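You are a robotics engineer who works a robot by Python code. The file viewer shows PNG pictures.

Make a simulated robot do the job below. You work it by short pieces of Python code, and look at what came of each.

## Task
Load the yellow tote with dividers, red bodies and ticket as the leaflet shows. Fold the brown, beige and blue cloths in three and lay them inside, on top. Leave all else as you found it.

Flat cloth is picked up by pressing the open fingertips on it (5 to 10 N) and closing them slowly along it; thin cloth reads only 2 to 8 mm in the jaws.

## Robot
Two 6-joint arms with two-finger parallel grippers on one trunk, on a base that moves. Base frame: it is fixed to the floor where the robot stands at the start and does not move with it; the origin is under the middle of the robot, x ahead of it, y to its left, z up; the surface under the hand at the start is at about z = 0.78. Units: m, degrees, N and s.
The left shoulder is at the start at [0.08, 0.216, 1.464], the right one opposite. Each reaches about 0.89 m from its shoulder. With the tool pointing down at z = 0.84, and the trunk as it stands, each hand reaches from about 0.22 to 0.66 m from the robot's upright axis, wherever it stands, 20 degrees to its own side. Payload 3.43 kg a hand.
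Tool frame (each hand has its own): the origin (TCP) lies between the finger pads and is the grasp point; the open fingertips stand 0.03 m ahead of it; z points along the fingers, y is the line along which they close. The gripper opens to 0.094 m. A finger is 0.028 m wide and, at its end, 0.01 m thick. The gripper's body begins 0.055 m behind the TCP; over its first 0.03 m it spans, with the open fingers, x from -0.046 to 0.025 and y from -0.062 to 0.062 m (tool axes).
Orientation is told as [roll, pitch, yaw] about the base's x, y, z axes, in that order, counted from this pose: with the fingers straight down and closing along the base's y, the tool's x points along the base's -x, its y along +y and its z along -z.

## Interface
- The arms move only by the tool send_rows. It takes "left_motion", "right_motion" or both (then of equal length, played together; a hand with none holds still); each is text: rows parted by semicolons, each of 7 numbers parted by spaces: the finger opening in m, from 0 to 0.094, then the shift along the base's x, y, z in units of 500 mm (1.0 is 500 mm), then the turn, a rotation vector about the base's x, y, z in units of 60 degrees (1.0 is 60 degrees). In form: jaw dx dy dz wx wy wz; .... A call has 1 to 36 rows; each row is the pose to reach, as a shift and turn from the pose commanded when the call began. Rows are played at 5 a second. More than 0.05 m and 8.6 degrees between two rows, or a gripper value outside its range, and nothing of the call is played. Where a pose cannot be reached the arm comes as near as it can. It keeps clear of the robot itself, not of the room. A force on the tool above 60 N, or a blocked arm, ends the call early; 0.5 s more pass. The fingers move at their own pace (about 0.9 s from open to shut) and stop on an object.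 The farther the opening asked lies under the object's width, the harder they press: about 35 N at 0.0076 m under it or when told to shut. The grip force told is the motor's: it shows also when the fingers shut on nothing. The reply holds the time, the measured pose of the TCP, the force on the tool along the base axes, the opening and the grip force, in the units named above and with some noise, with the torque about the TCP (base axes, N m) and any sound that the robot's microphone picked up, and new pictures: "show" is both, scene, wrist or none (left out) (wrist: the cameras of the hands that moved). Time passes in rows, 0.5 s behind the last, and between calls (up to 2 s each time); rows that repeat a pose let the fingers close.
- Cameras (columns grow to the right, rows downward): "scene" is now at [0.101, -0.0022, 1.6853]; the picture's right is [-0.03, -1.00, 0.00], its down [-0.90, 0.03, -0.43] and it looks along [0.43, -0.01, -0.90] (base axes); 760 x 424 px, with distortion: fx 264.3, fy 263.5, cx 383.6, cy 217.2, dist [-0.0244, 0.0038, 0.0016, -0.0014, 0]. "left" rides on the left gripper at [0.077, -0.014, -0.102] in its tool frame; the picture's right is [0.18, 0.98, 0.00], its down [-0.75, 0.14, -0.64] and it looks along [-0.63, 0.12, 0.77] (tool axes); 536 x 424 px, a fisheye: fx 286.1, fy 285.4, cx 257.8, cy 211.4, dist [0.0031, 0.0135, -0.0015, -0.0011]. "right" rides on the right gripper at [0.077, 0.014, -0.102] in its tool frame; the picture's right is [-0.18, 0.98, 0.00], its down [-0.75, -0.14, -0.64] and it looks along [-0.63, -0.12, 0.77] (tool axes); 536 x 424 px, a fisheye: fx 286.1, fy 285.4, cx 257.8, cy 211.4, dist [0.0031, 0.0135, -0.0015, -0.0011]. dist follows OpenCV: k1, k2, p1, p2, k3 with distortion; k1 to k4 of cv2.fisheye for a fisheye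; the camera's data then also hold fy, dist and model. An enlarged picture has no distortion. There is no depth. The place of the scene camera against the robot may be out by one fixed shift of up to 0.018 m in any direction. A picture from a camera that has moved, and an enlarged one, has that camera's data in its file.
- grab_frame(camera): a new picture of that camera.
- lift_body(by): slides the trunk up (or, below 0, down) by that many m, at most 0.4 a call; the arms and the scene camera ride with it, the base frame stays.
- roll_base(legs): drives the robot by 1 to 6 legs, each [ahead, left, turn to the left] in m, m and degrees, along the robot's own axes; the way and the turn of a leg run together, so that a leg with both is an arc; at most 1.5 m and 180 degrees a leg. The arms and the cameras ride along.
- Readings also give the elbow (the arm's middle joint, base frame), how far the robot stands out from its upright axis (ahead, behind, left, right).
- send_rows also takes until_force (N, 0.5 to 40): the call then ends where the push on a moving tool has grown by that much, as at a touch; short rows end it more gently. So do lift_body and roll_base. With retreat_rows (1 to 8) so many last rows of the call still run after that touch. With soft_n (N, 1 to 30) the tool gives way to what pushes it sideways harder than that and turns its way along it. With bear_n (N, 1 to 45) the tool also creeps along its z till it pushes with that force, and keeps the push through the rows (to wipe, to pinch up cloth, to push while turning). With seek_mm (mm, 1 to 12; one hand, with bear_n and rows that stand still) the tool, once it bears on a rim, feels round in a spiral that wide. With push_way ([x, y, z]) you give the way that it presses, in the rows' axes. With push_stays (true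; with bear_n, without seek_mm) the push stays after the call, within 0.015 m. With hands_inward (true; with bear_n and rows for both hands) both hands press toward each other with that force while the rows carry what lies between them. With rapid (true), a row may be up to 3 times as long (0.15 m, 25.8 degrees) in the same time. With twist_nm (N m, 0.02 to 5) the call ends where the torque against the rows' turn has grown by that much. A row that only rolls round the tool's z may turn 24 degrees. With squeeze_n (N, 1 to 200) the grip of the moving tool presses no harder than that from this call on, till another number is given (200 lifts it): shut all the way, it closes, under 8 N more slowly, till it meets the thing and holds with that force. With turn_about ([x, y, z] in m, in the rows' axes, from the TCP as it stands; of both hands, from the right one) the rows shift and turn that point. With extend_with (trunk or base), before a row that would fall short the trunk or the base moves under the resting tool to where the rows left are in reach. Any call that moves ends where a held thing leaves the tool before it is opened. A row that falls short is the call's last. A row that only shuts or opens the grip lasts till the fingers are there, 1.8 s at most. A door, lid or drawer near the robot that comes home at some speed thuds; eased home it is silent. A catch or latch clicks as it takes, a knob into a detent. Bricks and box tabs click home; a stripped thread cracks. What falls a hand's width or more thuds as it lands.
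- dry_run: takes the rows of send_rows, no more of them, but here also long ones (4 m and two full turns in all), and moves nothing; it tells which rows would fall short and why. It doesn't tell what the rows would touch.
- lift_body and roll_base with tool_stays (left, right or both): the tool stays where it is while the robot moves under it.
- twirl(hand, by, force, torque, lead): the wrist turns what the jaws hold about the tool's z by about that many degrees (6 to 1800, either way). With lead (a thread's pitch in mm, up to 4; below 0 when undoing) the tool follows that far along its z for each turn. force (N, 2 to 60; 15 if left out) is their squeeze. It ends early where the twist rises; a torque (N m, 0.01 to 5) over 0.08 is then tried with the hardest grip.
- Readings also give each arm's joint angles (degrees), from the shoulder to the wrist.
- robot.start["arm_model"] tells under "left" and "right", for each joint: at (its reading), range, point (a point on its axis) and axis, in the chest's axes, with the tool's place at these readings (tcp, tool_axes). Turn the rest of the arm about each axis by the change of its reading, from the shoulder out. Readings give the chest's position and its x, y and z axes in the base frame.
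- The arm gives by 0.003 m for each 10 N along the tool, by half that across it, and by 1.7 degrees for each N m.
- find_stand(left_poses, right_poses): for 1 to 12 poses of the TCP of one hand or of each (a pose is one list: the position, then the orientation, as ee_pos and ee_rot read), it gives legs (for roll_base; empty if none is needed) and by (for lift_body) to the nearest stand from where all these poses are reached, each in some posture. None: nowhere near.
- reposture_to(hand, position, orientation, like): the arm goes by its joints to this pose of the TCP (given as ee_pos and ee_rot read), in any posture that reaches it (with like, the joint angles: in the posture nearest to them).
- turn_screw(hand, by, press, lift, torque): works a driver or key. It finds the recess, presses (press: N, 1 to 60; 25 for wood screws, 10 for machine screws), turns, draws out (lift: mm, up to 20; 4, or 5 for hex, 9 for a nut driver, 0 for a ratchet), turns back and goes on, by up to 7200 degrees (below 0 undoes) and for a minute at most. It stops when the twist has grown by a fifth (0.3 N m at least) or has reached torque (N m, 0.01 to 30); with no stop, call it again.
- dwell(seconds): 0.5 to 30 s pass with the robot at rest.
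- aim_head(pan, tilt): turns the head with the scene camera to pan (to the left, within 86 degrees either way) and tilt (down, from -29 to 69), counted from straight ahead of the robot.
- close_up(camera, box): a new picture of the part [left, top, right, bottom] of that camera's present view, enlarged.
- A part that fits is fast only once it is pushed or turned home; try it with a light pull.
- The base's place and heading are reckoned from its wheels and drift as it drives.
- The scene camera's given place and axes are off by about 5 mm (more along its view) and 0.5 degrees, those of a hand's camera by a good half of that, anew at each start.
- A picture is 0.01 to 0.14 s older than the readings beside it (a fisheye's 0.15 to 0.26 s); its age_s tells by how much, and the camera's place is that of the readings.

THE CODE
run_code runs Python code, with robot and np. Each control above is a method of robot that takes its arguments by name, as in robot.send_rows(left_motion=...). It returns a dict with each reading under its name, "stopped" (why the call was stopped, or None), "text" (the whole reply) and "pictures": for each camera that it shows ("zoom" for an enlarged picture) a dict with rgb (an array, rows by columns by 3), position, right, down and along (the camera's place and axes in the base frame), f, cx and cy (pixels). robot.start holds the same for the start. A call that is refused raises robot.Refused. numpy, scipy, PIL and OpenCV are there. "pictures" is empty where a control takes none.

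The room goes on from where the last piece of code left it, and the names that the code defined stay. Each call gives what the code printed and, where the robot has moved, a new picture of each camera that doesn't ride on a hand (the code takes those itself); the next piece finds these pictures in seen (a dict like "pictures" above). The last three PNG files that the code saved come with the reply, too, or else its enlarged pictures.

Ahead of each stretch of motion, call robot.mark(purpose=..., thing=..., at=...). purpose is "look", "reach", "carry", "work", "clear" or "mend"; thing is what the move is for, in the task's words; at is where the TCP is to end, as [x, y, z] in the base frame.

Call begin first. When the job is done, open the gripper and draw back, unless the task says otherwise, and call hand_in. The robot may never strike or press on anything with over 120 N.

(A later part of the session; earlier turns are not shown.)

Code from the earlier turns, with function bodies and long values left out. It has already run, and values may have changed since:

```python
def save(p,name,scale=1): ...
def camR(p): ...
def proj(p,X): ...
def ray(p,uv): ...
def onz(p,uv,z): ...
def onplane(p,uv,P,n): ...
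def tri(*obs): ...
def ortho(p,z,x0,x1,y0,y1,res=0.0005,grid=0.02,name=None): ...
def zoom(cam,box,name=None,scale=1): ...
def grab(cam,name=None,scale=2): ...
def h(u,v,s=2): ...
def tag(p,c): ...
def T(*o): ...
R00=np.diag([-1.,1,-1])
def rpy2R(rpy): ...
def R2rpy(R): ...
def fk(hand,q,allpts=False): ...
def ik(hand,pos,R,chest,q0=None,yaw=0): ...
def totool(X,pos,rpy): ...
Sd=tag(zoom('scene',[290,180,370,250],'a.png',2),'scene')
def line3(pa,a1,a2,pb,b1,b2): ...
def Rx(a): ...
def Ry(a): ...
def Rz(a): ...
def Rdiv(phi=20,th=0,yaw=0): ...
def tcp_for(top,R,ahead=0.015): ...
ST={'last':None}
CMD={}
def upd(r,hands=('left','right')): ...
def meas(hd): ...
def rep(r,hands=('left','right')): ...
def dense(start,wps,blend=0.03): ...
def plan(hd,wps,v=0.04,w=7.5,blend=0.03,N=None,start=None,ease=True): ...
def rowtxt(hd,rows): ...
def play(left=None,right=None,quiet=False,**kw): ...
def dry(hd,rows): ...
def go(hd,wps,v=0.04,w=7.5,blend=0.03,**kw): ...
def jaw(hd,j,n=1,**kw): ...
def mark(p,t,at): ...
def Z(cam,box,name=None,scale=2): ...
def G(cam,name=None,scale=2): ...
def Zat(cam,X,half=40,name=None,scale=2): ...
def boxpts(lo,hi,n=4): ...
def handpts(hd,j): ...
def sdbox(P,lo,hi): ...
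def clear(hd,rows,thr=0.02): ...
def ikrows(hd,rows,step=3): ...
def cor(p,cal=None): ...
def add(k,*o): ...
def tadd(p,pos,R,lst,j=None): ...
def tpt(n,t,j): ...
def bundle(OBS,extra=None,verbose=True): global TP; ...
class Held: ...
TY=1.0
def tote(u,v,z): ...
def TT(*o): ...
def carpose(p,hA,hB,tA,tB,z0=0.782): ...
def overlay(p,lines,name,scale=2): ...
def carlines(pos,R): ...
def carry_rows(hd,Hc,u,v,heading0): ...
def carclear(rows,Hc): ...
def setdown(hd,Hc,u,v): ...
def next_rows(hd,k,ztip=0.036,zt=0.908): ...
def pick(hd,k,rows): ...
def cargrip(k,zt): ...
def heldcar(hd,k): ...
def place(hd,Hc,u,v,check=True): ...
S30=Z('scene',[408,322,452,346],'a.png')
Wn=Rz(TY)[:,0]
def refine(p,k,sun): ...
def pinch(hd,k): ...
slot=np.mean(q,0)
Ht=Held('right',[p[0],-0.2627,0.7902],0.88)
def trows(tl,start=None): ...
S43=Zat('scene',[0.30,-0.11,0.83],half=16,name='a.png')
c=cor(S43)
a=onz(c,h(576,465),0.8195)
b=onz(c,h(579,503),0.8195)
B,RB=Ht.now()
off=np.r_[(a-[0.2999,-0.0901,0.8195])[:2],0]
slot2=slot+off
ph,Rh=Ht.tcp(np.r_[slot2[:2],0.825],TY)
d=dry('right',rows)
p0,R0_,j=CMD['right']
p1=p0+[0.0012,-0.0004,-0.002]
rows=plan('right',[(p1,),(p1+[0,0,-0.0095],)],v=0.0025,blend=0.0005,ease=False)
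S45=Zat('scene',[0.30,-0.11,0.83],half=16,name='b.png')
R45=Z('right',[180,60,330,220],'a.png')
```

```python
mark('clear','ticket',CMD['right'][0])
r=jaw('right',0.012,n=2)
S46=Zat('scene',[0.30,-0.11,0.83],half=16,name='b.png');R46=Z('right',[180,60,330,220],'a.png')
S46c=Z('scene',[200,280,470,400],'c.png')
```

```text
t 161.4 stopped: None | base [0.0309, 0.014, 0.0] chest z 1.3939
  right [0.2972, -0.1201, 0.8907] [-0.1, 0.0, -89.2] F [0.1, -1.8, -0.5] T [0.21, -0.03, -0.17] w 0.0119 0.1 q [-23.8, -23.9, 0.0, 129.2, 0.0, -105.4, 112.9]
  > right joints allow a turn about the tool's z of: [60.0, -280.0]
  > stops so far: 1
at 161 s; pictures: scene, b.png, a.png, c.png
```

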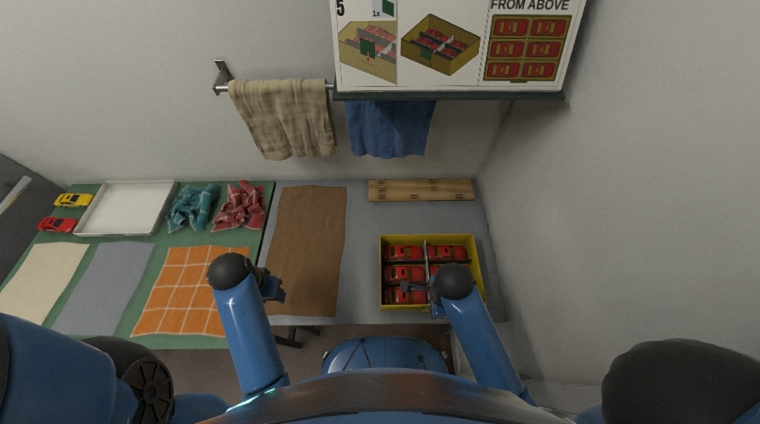

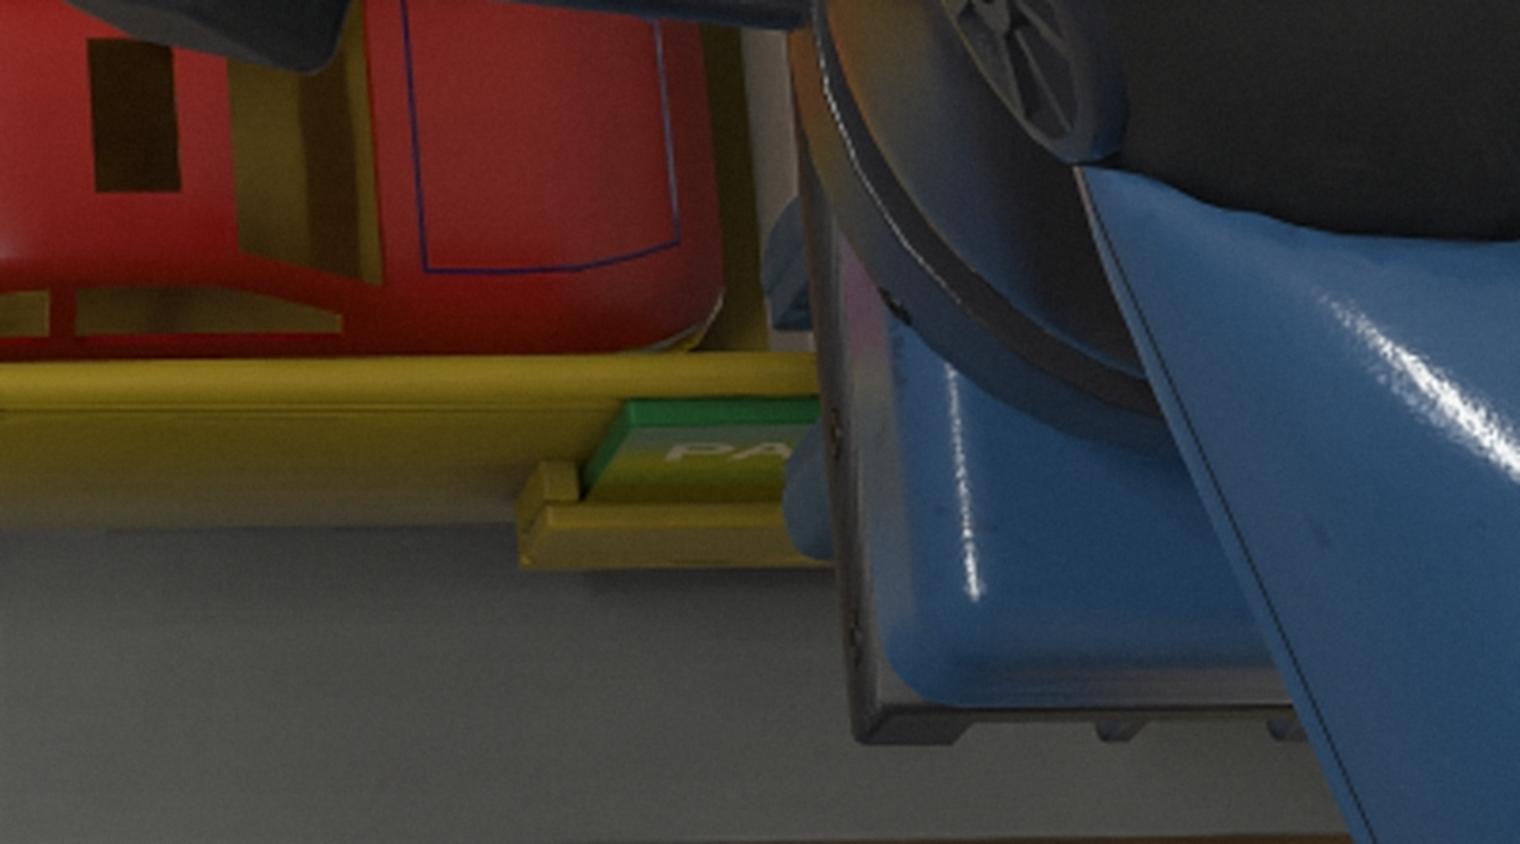

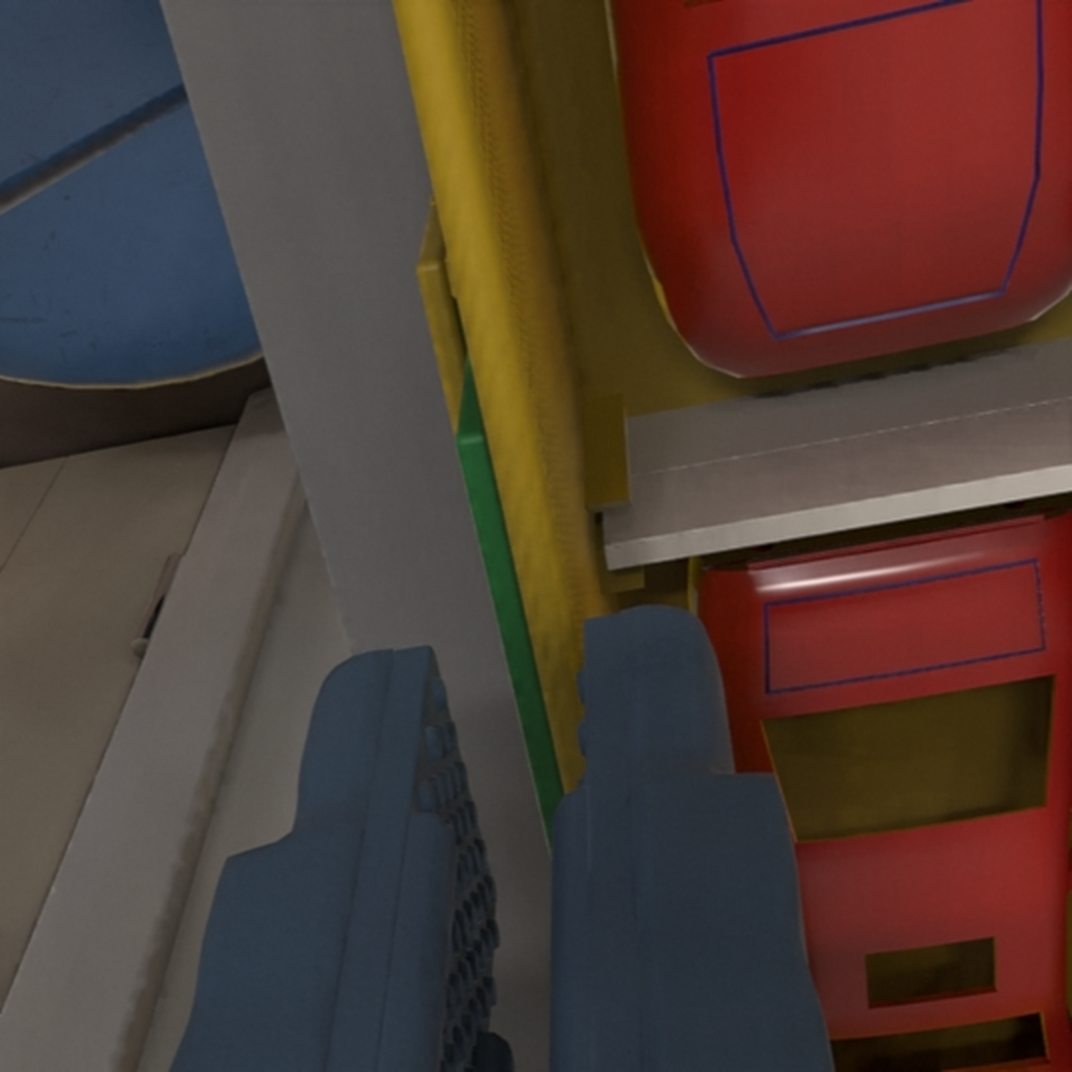

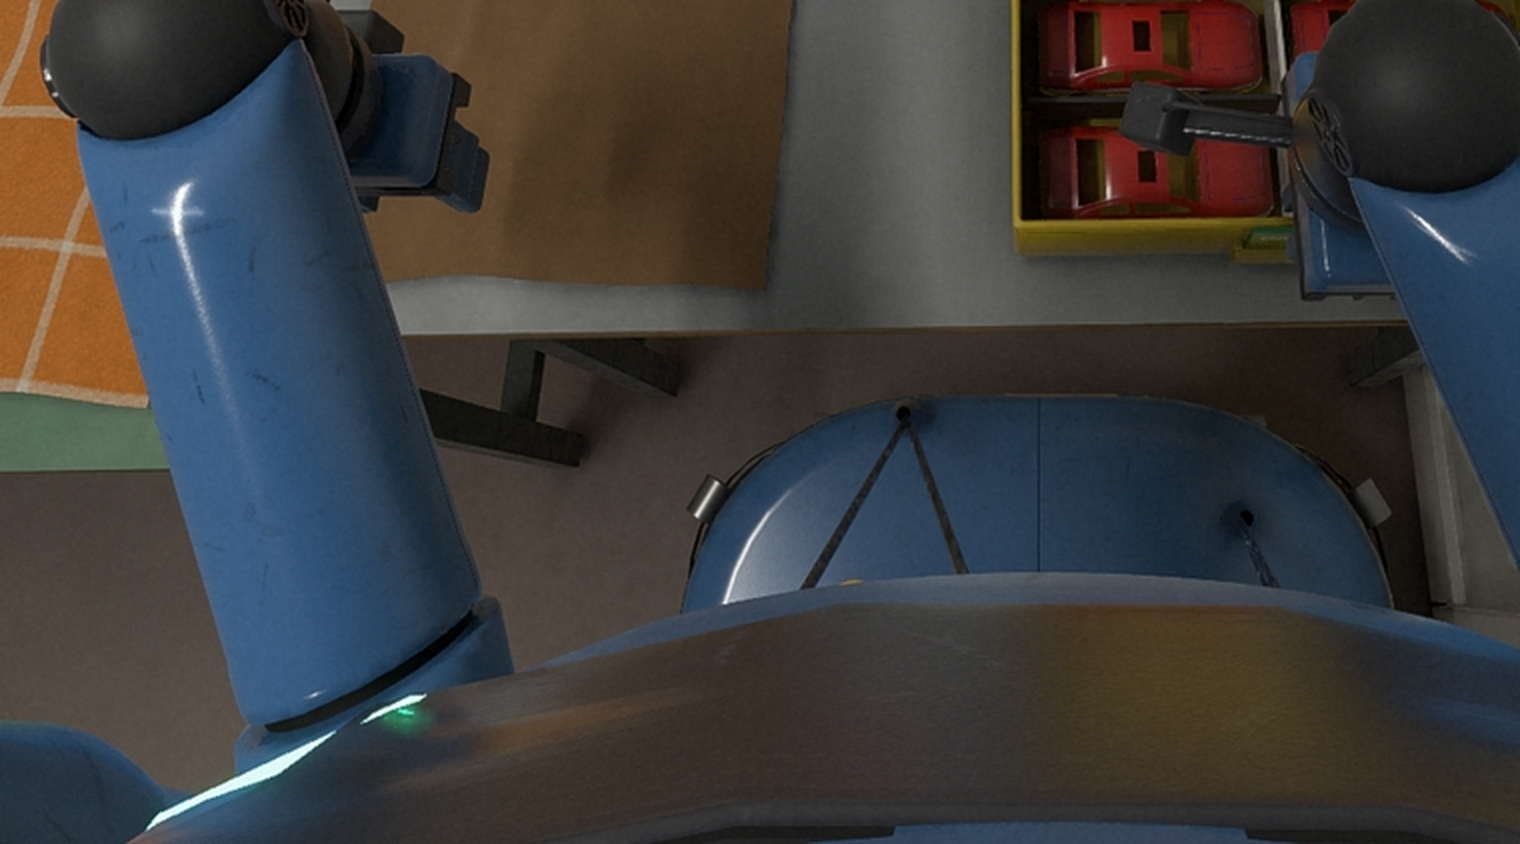

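```python
print('ticket top',TT((S46,630,412),(R46,470,438)),'before',TT((S45,644,388),(R45,470,490)))
c=cor(S46c)
print('green leg',[onz(c,h(*uv),0.0) for uv in [(578,466),(582,436)]],'grey leg',[onz(c,h(*uv),0.0) for uv in [(676,396),(678,366)]])
print('base',[onz(c,h(*uv),0.2) for uv in [(1038,395),(830,412),(760,445),(688,512)]])
print('green edge',[onz(c,h(*uv),z) for uv in [(10,470),(165,468)] for z in (0.782,0.80)])
S47=Z('scene',[0,170,290,360],'a.png')
print('green table corner',TT((Sd,150,53),(S47,1262,52)))
def Rf(t,yaw=0): return Ry(-t)@Rz(yaw)@R00
def tipp(X,R): return np.array(X,float)-R[:,2]*0.03
for base,cz in [((-0.035,0.285),1.31),((-0.035,0.285),1.34),((0.0,0.16),1.33),((0.03,0.09),1.33)]:
    ch=np.array([base[0],base[1],cz]);print(base,cz)
    for nm,X,t in [('near',0.29,15),('arcN',0.40,25),('endN',0.60,0),('far',0.75,30),('arcF',0.60,40),('endF',0.44,50)]:
        z=0.93 if nm.startswith('arc') else 0.785;o=[]
        for hd,y in (('left',0.385),('right',0.185)):
            q,e=ik(hd,tipp([X,y,z],Rf(t)),Rf(t),ch);o.append((q[[0,1,3,4,5,6]].round(0).astype(int).tolist(),round(float(e),1)))
        print('  ',nm,o)
```

```text
ticket top (array([ 0.2953, -0.0897,  0.8608]), [0.0006, 0.0006]) before (array([ 0.2956, -0.0899,  0.871 ]), [0.0006, 0.0006])
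green leg [array([0.2366, 0.4694, 0.    ]), array([0.2633, 0.4696, 0.    ])] grey leg [array([0.2999, 0.3807, 0.    ]), array([0.3277, 0.3821, 0.    ])]
base [array([0.283 , 0.0166, 0.2   ]), array([0.2689, 0.1988, 0.2   ]), array([0.2427, 0.2576, 0.2   ]), array([0.1912, 0.314 , 0.2   ])]
green edge [array([0.1922, 0.5366, 0.782 ]), array([0.1913, 0.5253, 0.8   ]), array([0.1933, 0.4582, 0.782 ]), array([0.1924, 0.4486, 0.8   ])]
green table corner (array([0.3539, 0.1625, 1.3589]), [0.0062, 0.0062])
(-0.035, 0.285) 1.31
   near [([-32, -21, 128, -8, -93, 31], 0.0), ([-32, -21, 128, -8, -93, 31], 0.0)]
   arcN [([-24, -1, 136, -11, -111, 18], 0.0), ([-24, -1, 136, -11, -111, 18], 0.0)]
   endN [([-12, 37, 55, 0, -92, 12], 0.0), ([-12, 37, 55, 0, -92, 12], 0.0)]
   far [([-11, 50, 25, -8, -46, 15], 0.0), ([-11, 50, 25, -8, -46, 15], 0.0)]
   arcF [([-16, 15, 107, -10, -84, 14], 0.0), ([-16, 16, 107, -10, -84, 14], 0.0)]
   endF [([-28, -18, 111, -28, -51, 38], 0.0), ([-28, -18, 111, -28, -51, 38], 0.0)]
(-0.035, 0.285) 1.34
   near [([-32, -22, 123, -8, -88, 32], 0.0), ([-32, -22, 123, -8, -88, 32], 0.0)]
   arcN [([-24, -5, 133, -10, -105, 20], 0.0), ([-24, -5, 133, -10, -105, 20], 0.0)]
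   endN [([-12, 38, 48, 0, -86, 12], 0.0), ([-12, 38, 48, 0, -86, 12], 0.0)]
   far [([-11, 53, 12, -9, -36, 17], 9.5), ([-11, 53, 12, -9, -36, 17], 9.5)]
   arcF [([-16, 14, 104, -10, -79, 14], 0.0), ([-16, 14, 104, -10, -79, 14], 0.0)]
   endF [([-28, -17, 105, -30, -46, 41], 0.0), ([-28, -17, 105, -30, -46, 41], 0.0)]
(0.0, 0.16) 1.33
   near [([4, -34, 131, 1, -82, -4], 0.0), ([-58, -11, 116, -13, -96, 56], 0.0)]
   arcN [([2, -13, 143, 1, -105, -2], 0.0), ([-47, 3, 126, -19, -111, 38], 0.0)]
   endN [([1, 28, 68, 0, -96, -1], 0.0), ([-25, 39, 48, 0, -87, 25], 0.0)]
   far [([1, 35, 49, 1, -54, -1], 0.0), ([-23, 54, 12, -18, -39, 34], 7.8)]
   arcF [([1, 7, 115, 1, -82, -1], 0.0), ([-33, 17, 101, -21, -83, 29], 0.0)]
   endF [([3, -27, 114, 4, -37, -5], 0.0), ([-53, -9, 100, -43, -64, 63], 0.0)]
(0.03, 0.09) 1.33
   near [([34, -35, 132, 8, -84, -34], 0.0), ([-69, -3, 108, -14, -99, 66], 0.0)]
   arcN [([23, -16, 145, 10, -106, -18], 0.0), ([-58, 9, 119, -23, -112, 47], 0.0)]
   endN [([9, 23, 75, 0, -98, -9], 0.0), ([-32, 41, 44, 0, -85, 32], 0.0)]
   far [([9, 30, 59, 5, -59, -10], 0.0), ([-31, 54, 12, -22, -41, 43], 11.6)]
   arcF [([13, 4, 119, 8, -83, -11], 0.0), ([-42, 20, 96, -26, -85, 37], 0.0)]
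   endF [([28, -29, 115, 31, -44, -42], 0.0), ([-64, -2, 93, -47, -71, 72], 0.0)]
at 161 s; pictures: a.png
```

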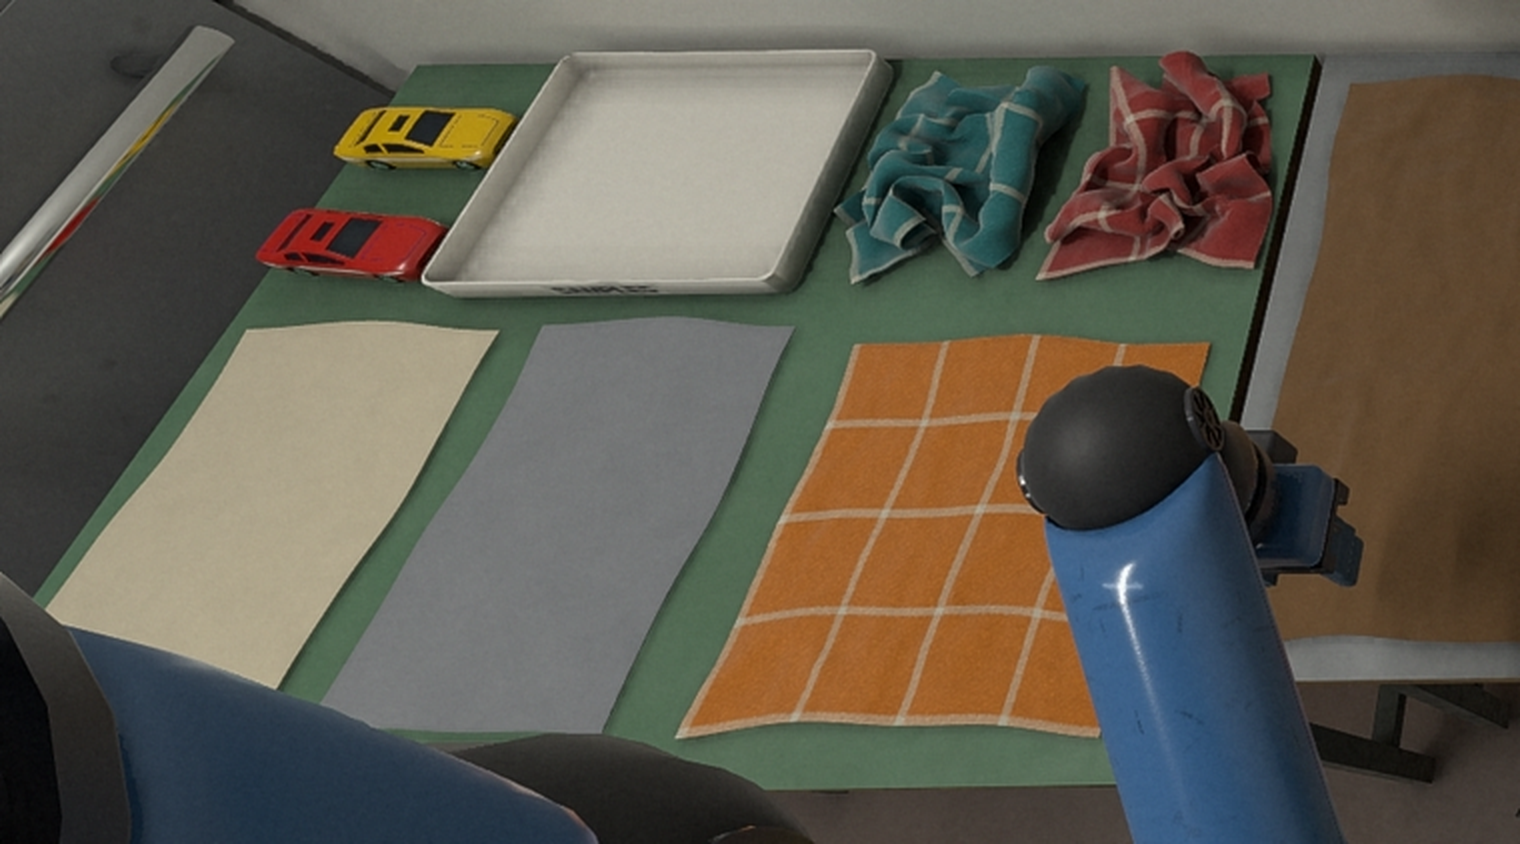

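```python
c=cor(S30);Wp=np.array([0.3004,-0.121,0.8]);print([onplane(c,h(*uv),Wp,Wn) for uv in [(420,435),(1015,427),(380,411),(1080,402),(200,456),(1300,441)]])
r=robot.dwell(seconds=0.5);ST['last']=r
S48=Zat('scene',[0.30,-0.11,0.83],half=16,name='b.png');R48=Z('right',[180,60,330,220],'a.png')
```

```text
[array([ 0.2999, -0.0943,  0.7985]), array([ 0.3009, -0.1518,  0.7983]), array([ 0.2998, -0.0881,  0.8202]), array([ 0.301 , -0.154 ,  0.8196]), array([ 0.2996, -0.0745,  0.7818]), array([ 0.3015, -0.1828,  0.7816])]
at 162 s; pictures: scene, b.png, a.png
```

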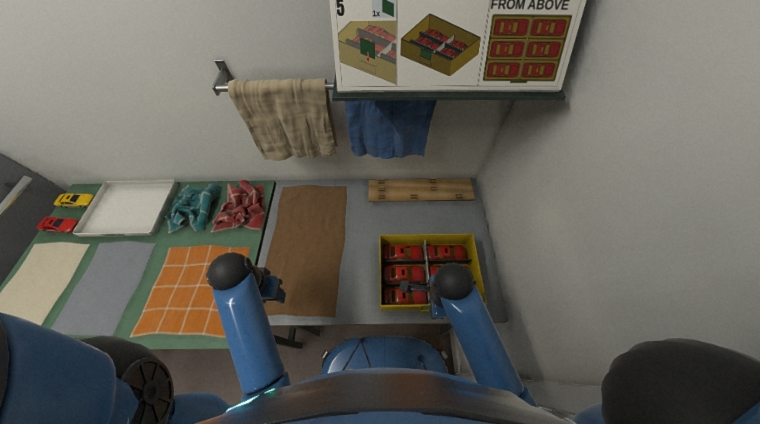

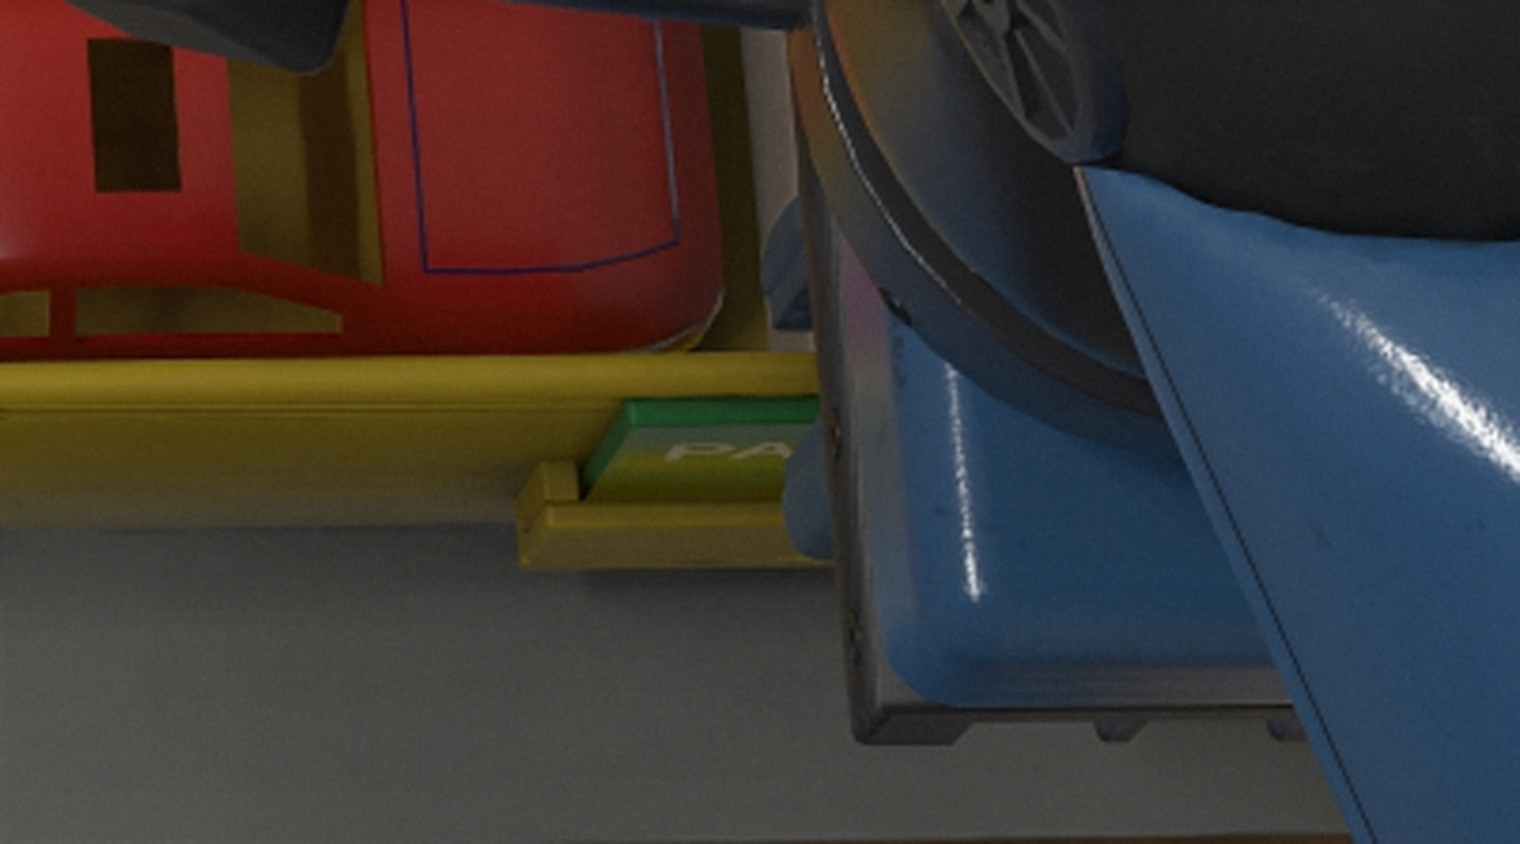

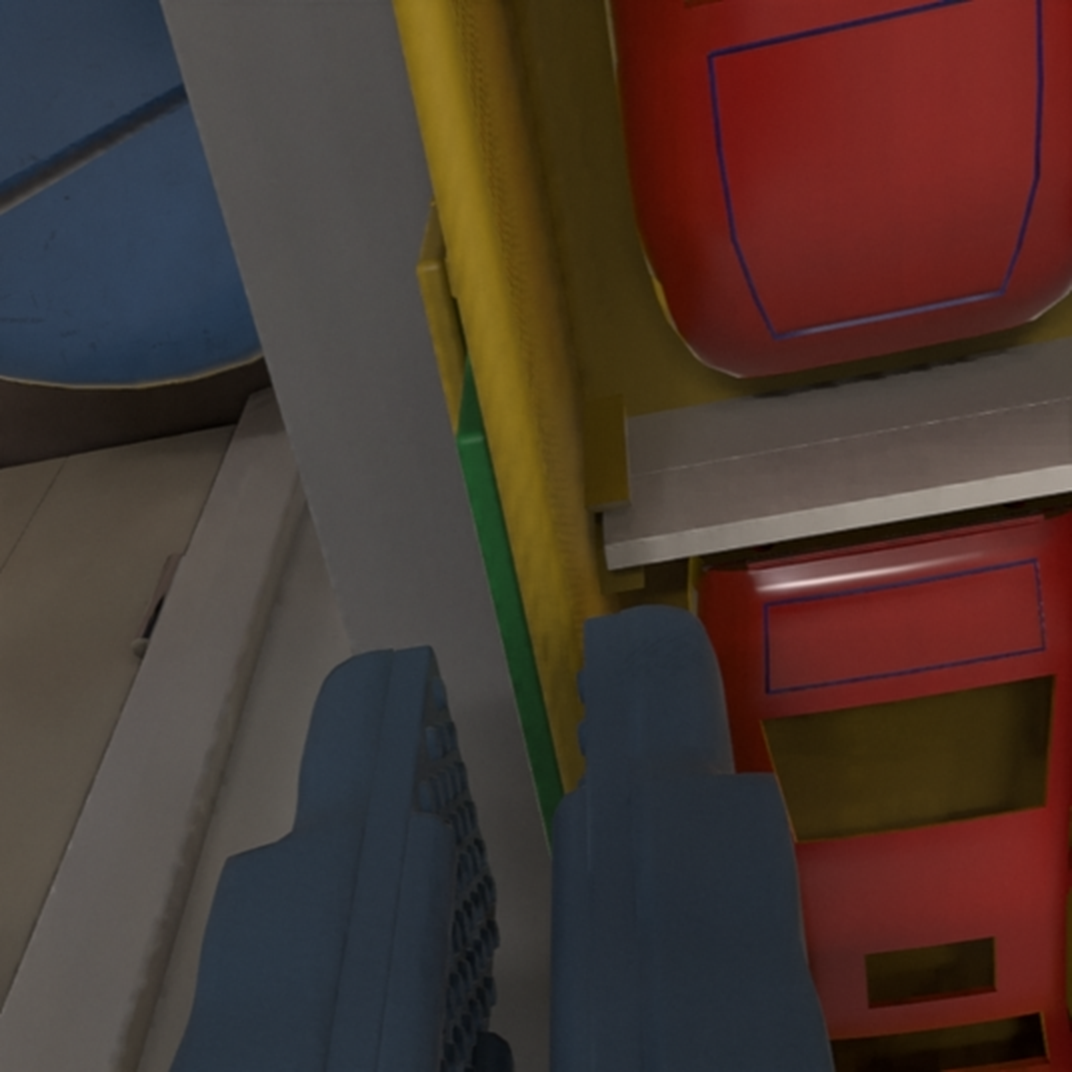

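```python
Lf=Z('scene',[405,28,452,72],'a.png')
```

```text
at 162 s; pictures: a.png
```

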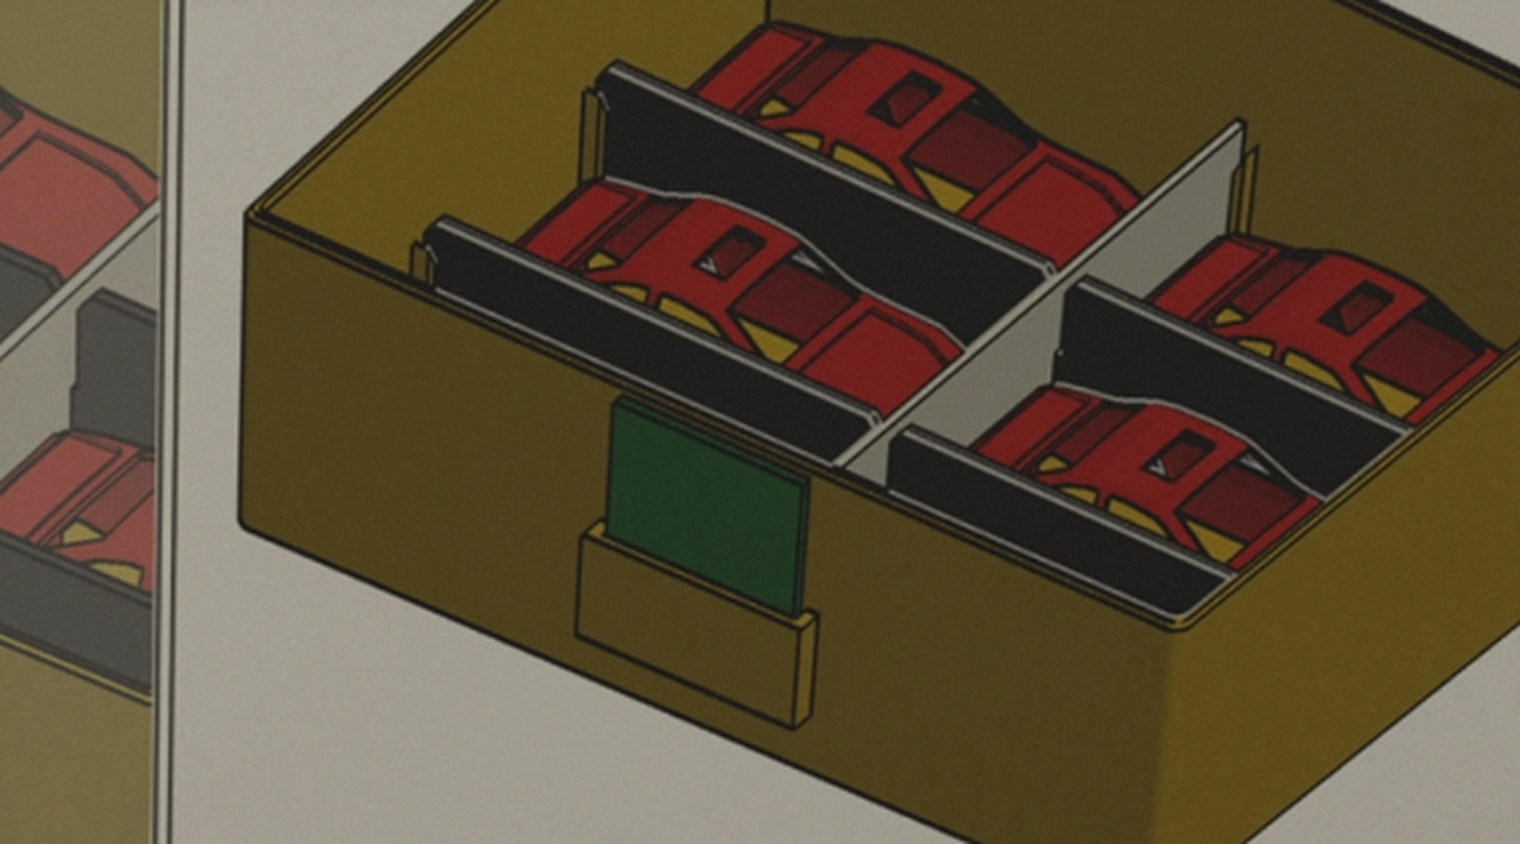

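```python
p0,R0_,j=CMD['right']
mark('work','ticket',p0+[0.006,0,-0.006])
r=go('right',[(p0+[0.003,0,0.0035],None,0.016),(p0+[0.0075,0,0.003],)],v=0.004,quiet=True)
p1=CMD['right'][0]
r=play(right=plan('right',[(p1+[0,0,-0.014],)],v=0.002,ease=False),until_force=6)
print('tip z',meas('right')[0][2]-0.03)
S49=Zat('scene',[0.30,-0.11,0.83],half=16,name='b.png');R49=Z('right',[180,60,330,220],'a.png')
```

```text
t 165.2 stopped: stopped in row 7 (right hand): the force on the tool changed by as much as was asked; the commanded pose now lies on the row's line, as far along as the tool got | base [0.0309, 0.014, 0.0] chest z 1.3939
  right [0.3047, -0.1202, 0.8849] [-0.2, 0.0, -89.2] F [0.4, -1.8, 0.3] T [0.17, 0.05, -0.05] w 0.0158 0.0 q [-22.9, -22.9, 0.0, 127.5, 0.0, -104.8, 112.1]
  > right joints allow a turn about the tool's z of: [60.0, -280.0]
  > stops so far: 1
  > stopped in row 7 (right hand): the force on the tool changed by as much as was asked; the commanded pose now lies on the row's line, as far along as the tool got
tip z 0.8549
at 165 s; pictures: scene, b.png, a.png
```

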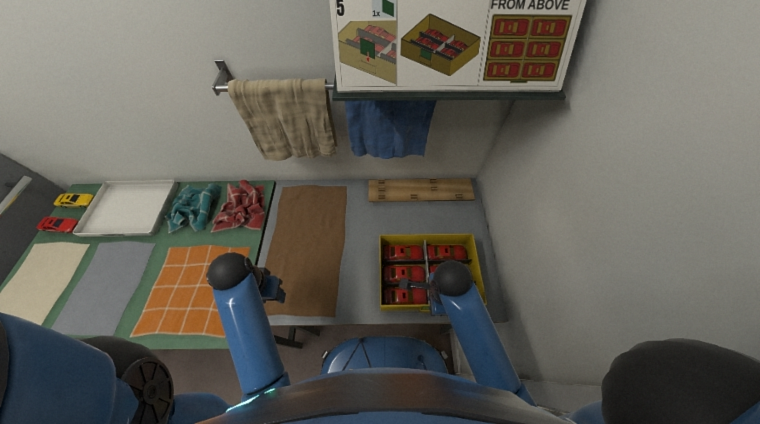

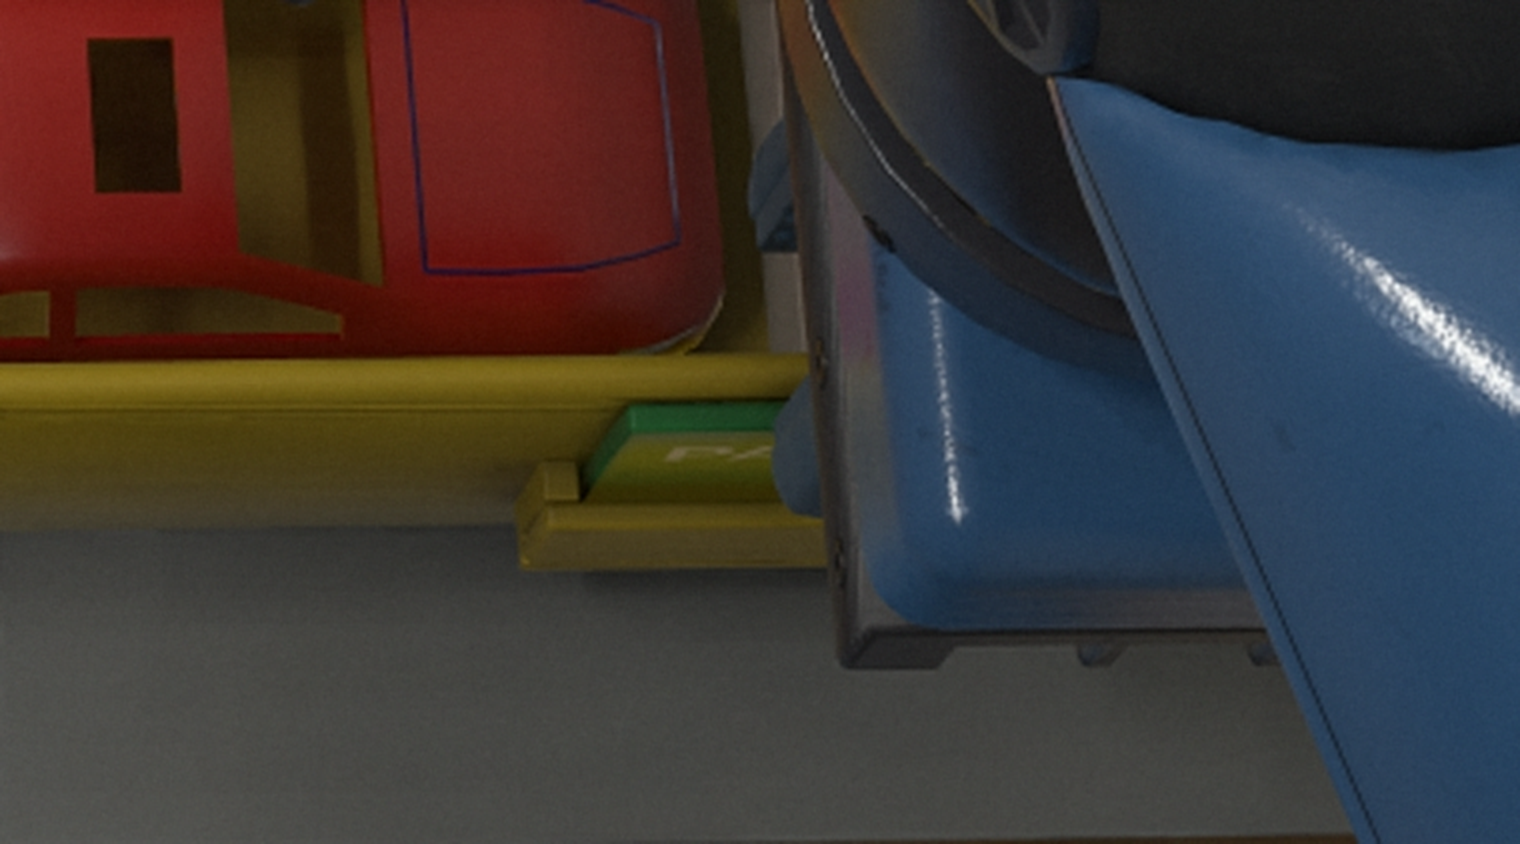

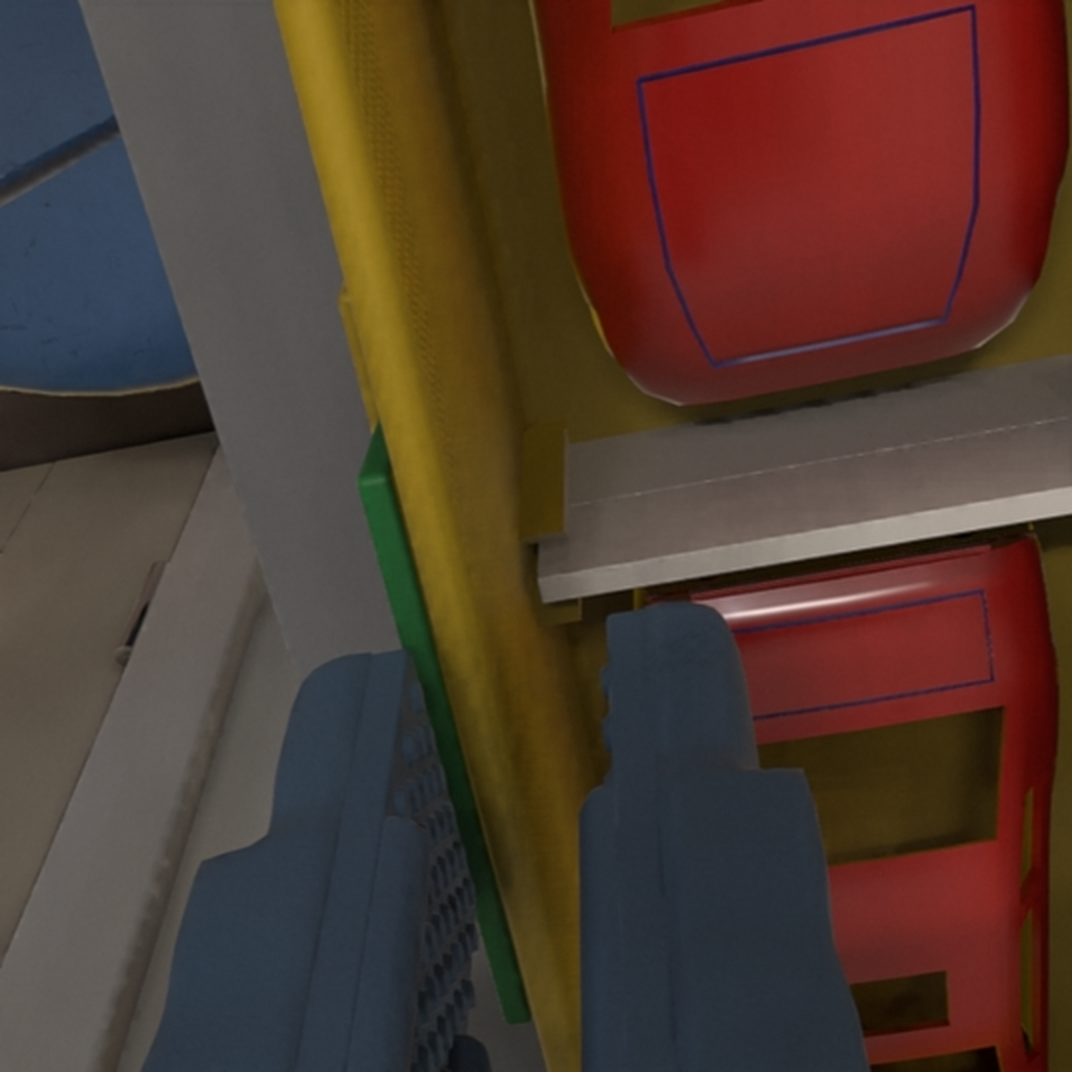

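```python
def Rf(t,yaw=0): return Ry(-t)@Rz(yaw)@R00
b=np.array(ST['last']['robot x, y, heading'][:2]+[0.]) if isinstance(ST['last']['robot x, y, heading'],list) else np.r_[ST['last']['robot x, y, heading'][:2],0]
p0=CMD['right'][0]
wr=[(p0+[0,0,0.03],),(b+[0.33,-0.10,0.95],Rf(22),0.04)]
rr_=plan('right',wr,v=[0.015,0.04],blend=0.012);rl=plan('left',[(b+[0.33,0.10,0.95],Rf(22),0.04)],N=len(rr_))
print(len(rr_),clear('right',rr_),dry('right',rr_),dry('left',rl))
print(min(np.linalg.norm((a[0]+a[1]@[0.085,0.014,-0.11])-(c[0]-c[1][:,2]*0.1)) for a,c in zip(rr_,rl)))
mark('reach','brown cloth',[0.29,0.19,0.82])
r=play(left=rl,right=rr_)
S50=Z('scene',[370,225,500,325],'a.png')
```

```text
16 {('fing', 'tN'): (0.0036, 0)} every row is in reach every row is in reach
0.20474618433563058
t 168.8 stopped: None | base [0.0309, 0.014, 0.0] chest z 1.3939
  left [0.3605, 0.1145, 0.9498] [-0.1, -21.9, 0.1] F [2.0, -0.4, 0.1] T [0.17, 0.18, -0.11] w 0.0387 0.0 q [-33.8, -21.4, 0.0, 135.8, -12.0, -95.8, 30.8]
  right [0.3607, -0.0865, 0.9504] [-0.1, -22.0, 0.3] F [-3.0, -0.9, -3.4] T [0.15, -0.7, -0.01] w 0.04 0.0 q [-33.8, -21.4, 0.0, 135.8, -12.1, -95.7, 30.3]
  > left joints allow a turn about the tool's z of: [200.0, -140.0]
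  > right joints allow a turn about the tool's z of: [140.0, -200.0]
  > stops so far: 1
at 169 s; pictures: scene, a.png
```

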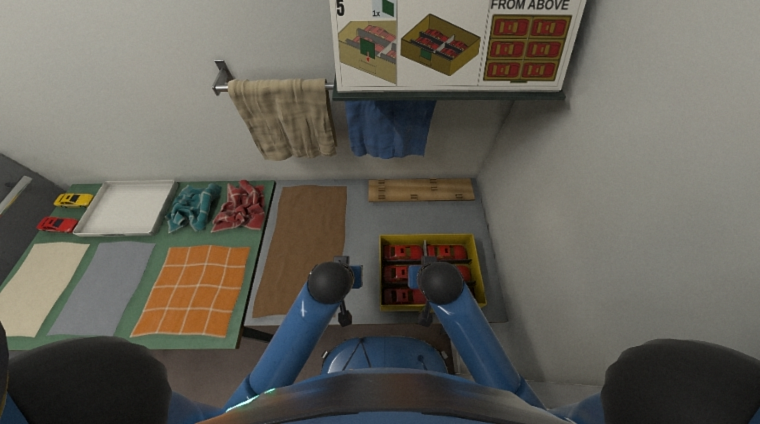

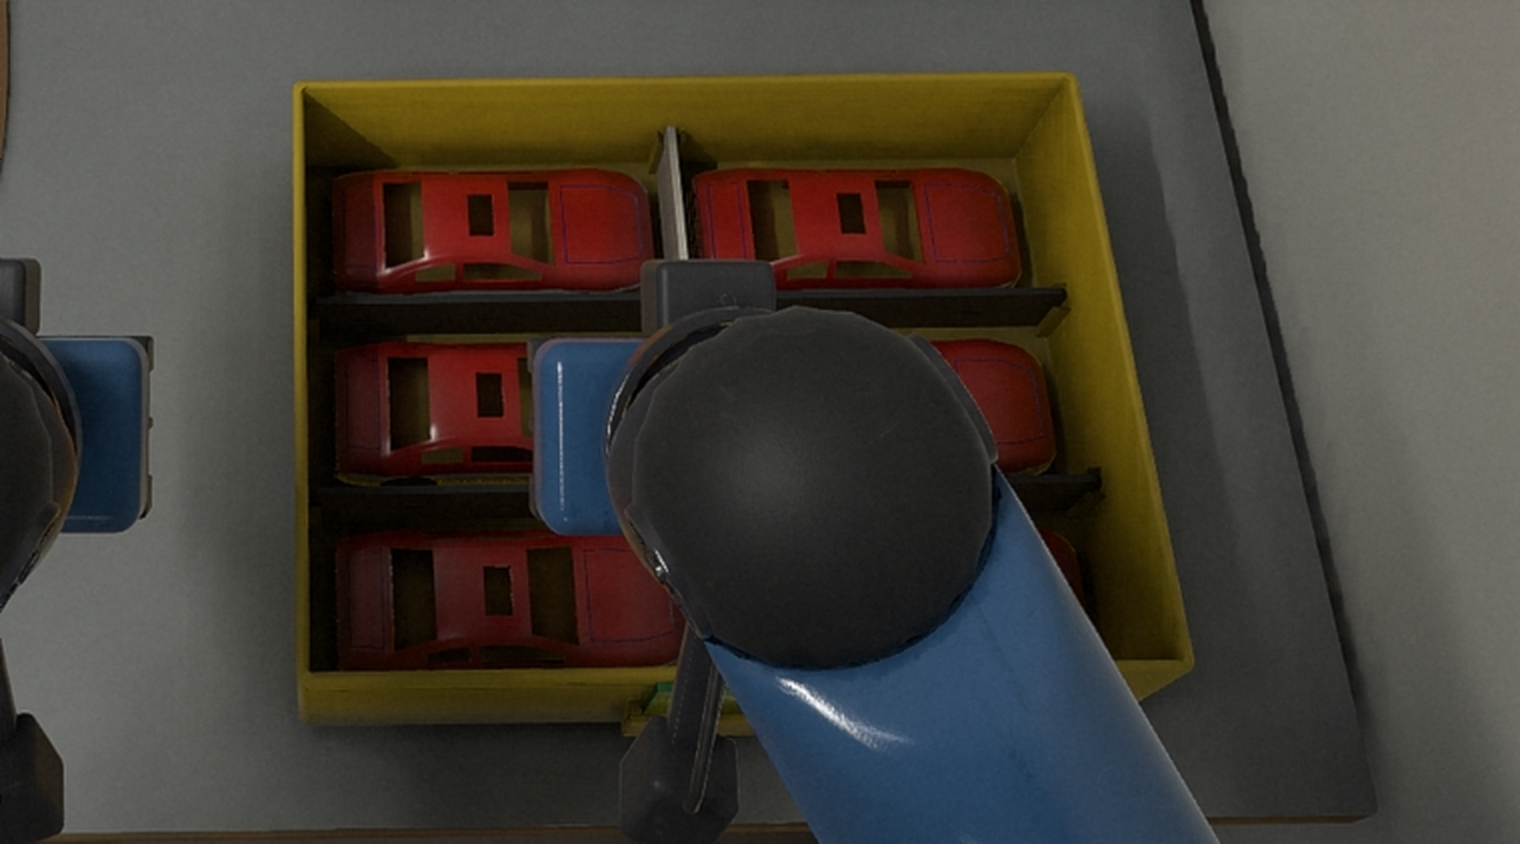

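```python
r=robot.roll_base(legs=[[-0.068,0.06,0],[0,0.211,0]]);rep(r)
if not r['stopped'] and 'cut short' not in r['text']:
    r=robot.lift_body(by=-0.08);rep(r)
upd(r)
S51=Z('scene',[300,170,470,345],'a.png')
ortho(cor(S51),0.784,0.24,0.82,0.10,0.48,res=0.0006,grid=0.02,name='b.png');
```

```text
t 172.1 stopped: None | base [-0.035, 0.2932, 0.5] chest z 1.3939
  left [0.2904, 0.3952, 0.9504] [-0.1, -21.9, 0.4] F [2.3, -0.1, 0.5] T [0.04, 0.22, -0.04] w 0.0387 0.1 q [-33.8, -21.4, 0.0, 135.8, -12.0, -95.9, 30.8]
  right [0.2918, 0.1945, 0.95] [-0.1, -22.0, 0.4] F [-1.5, -1.1, -1.8] T [0.12, -0.31, -0.02] w 0.04 0.1 q [-33.9, -21.4, 0.0, 135.7, -12.1, -95.7, 30.5]
  > stops so far: 1
t 173.6 stopped: None | base [-0.0349, 0.293, 0.5] chest z 1.3142
  left [0.2907, 0.3945, 0.8711] [-0.1, -21.9, 0.3] F [2.4, -0.5, -1.1] T [0.04, 0.21, -0.02] w 0.0387 0.0 q [-33.8, -21.3, 0.0, 135.9, -12.0, -95.9, 30.7]
  right [0.2922, 0.1937, 0.8706] [-0.1, -22.0, 0.4] F [-2.0, -1.3, -2.1] T [0.13, -0.49, 0.0] w 0.04 0.1 q [-33.7, -21.3, 0.0, 135.7, -12.1, -95.7, 30.3]
  > stops so far: 1
at 174 s; pictures: scene, a.png, b.png
```

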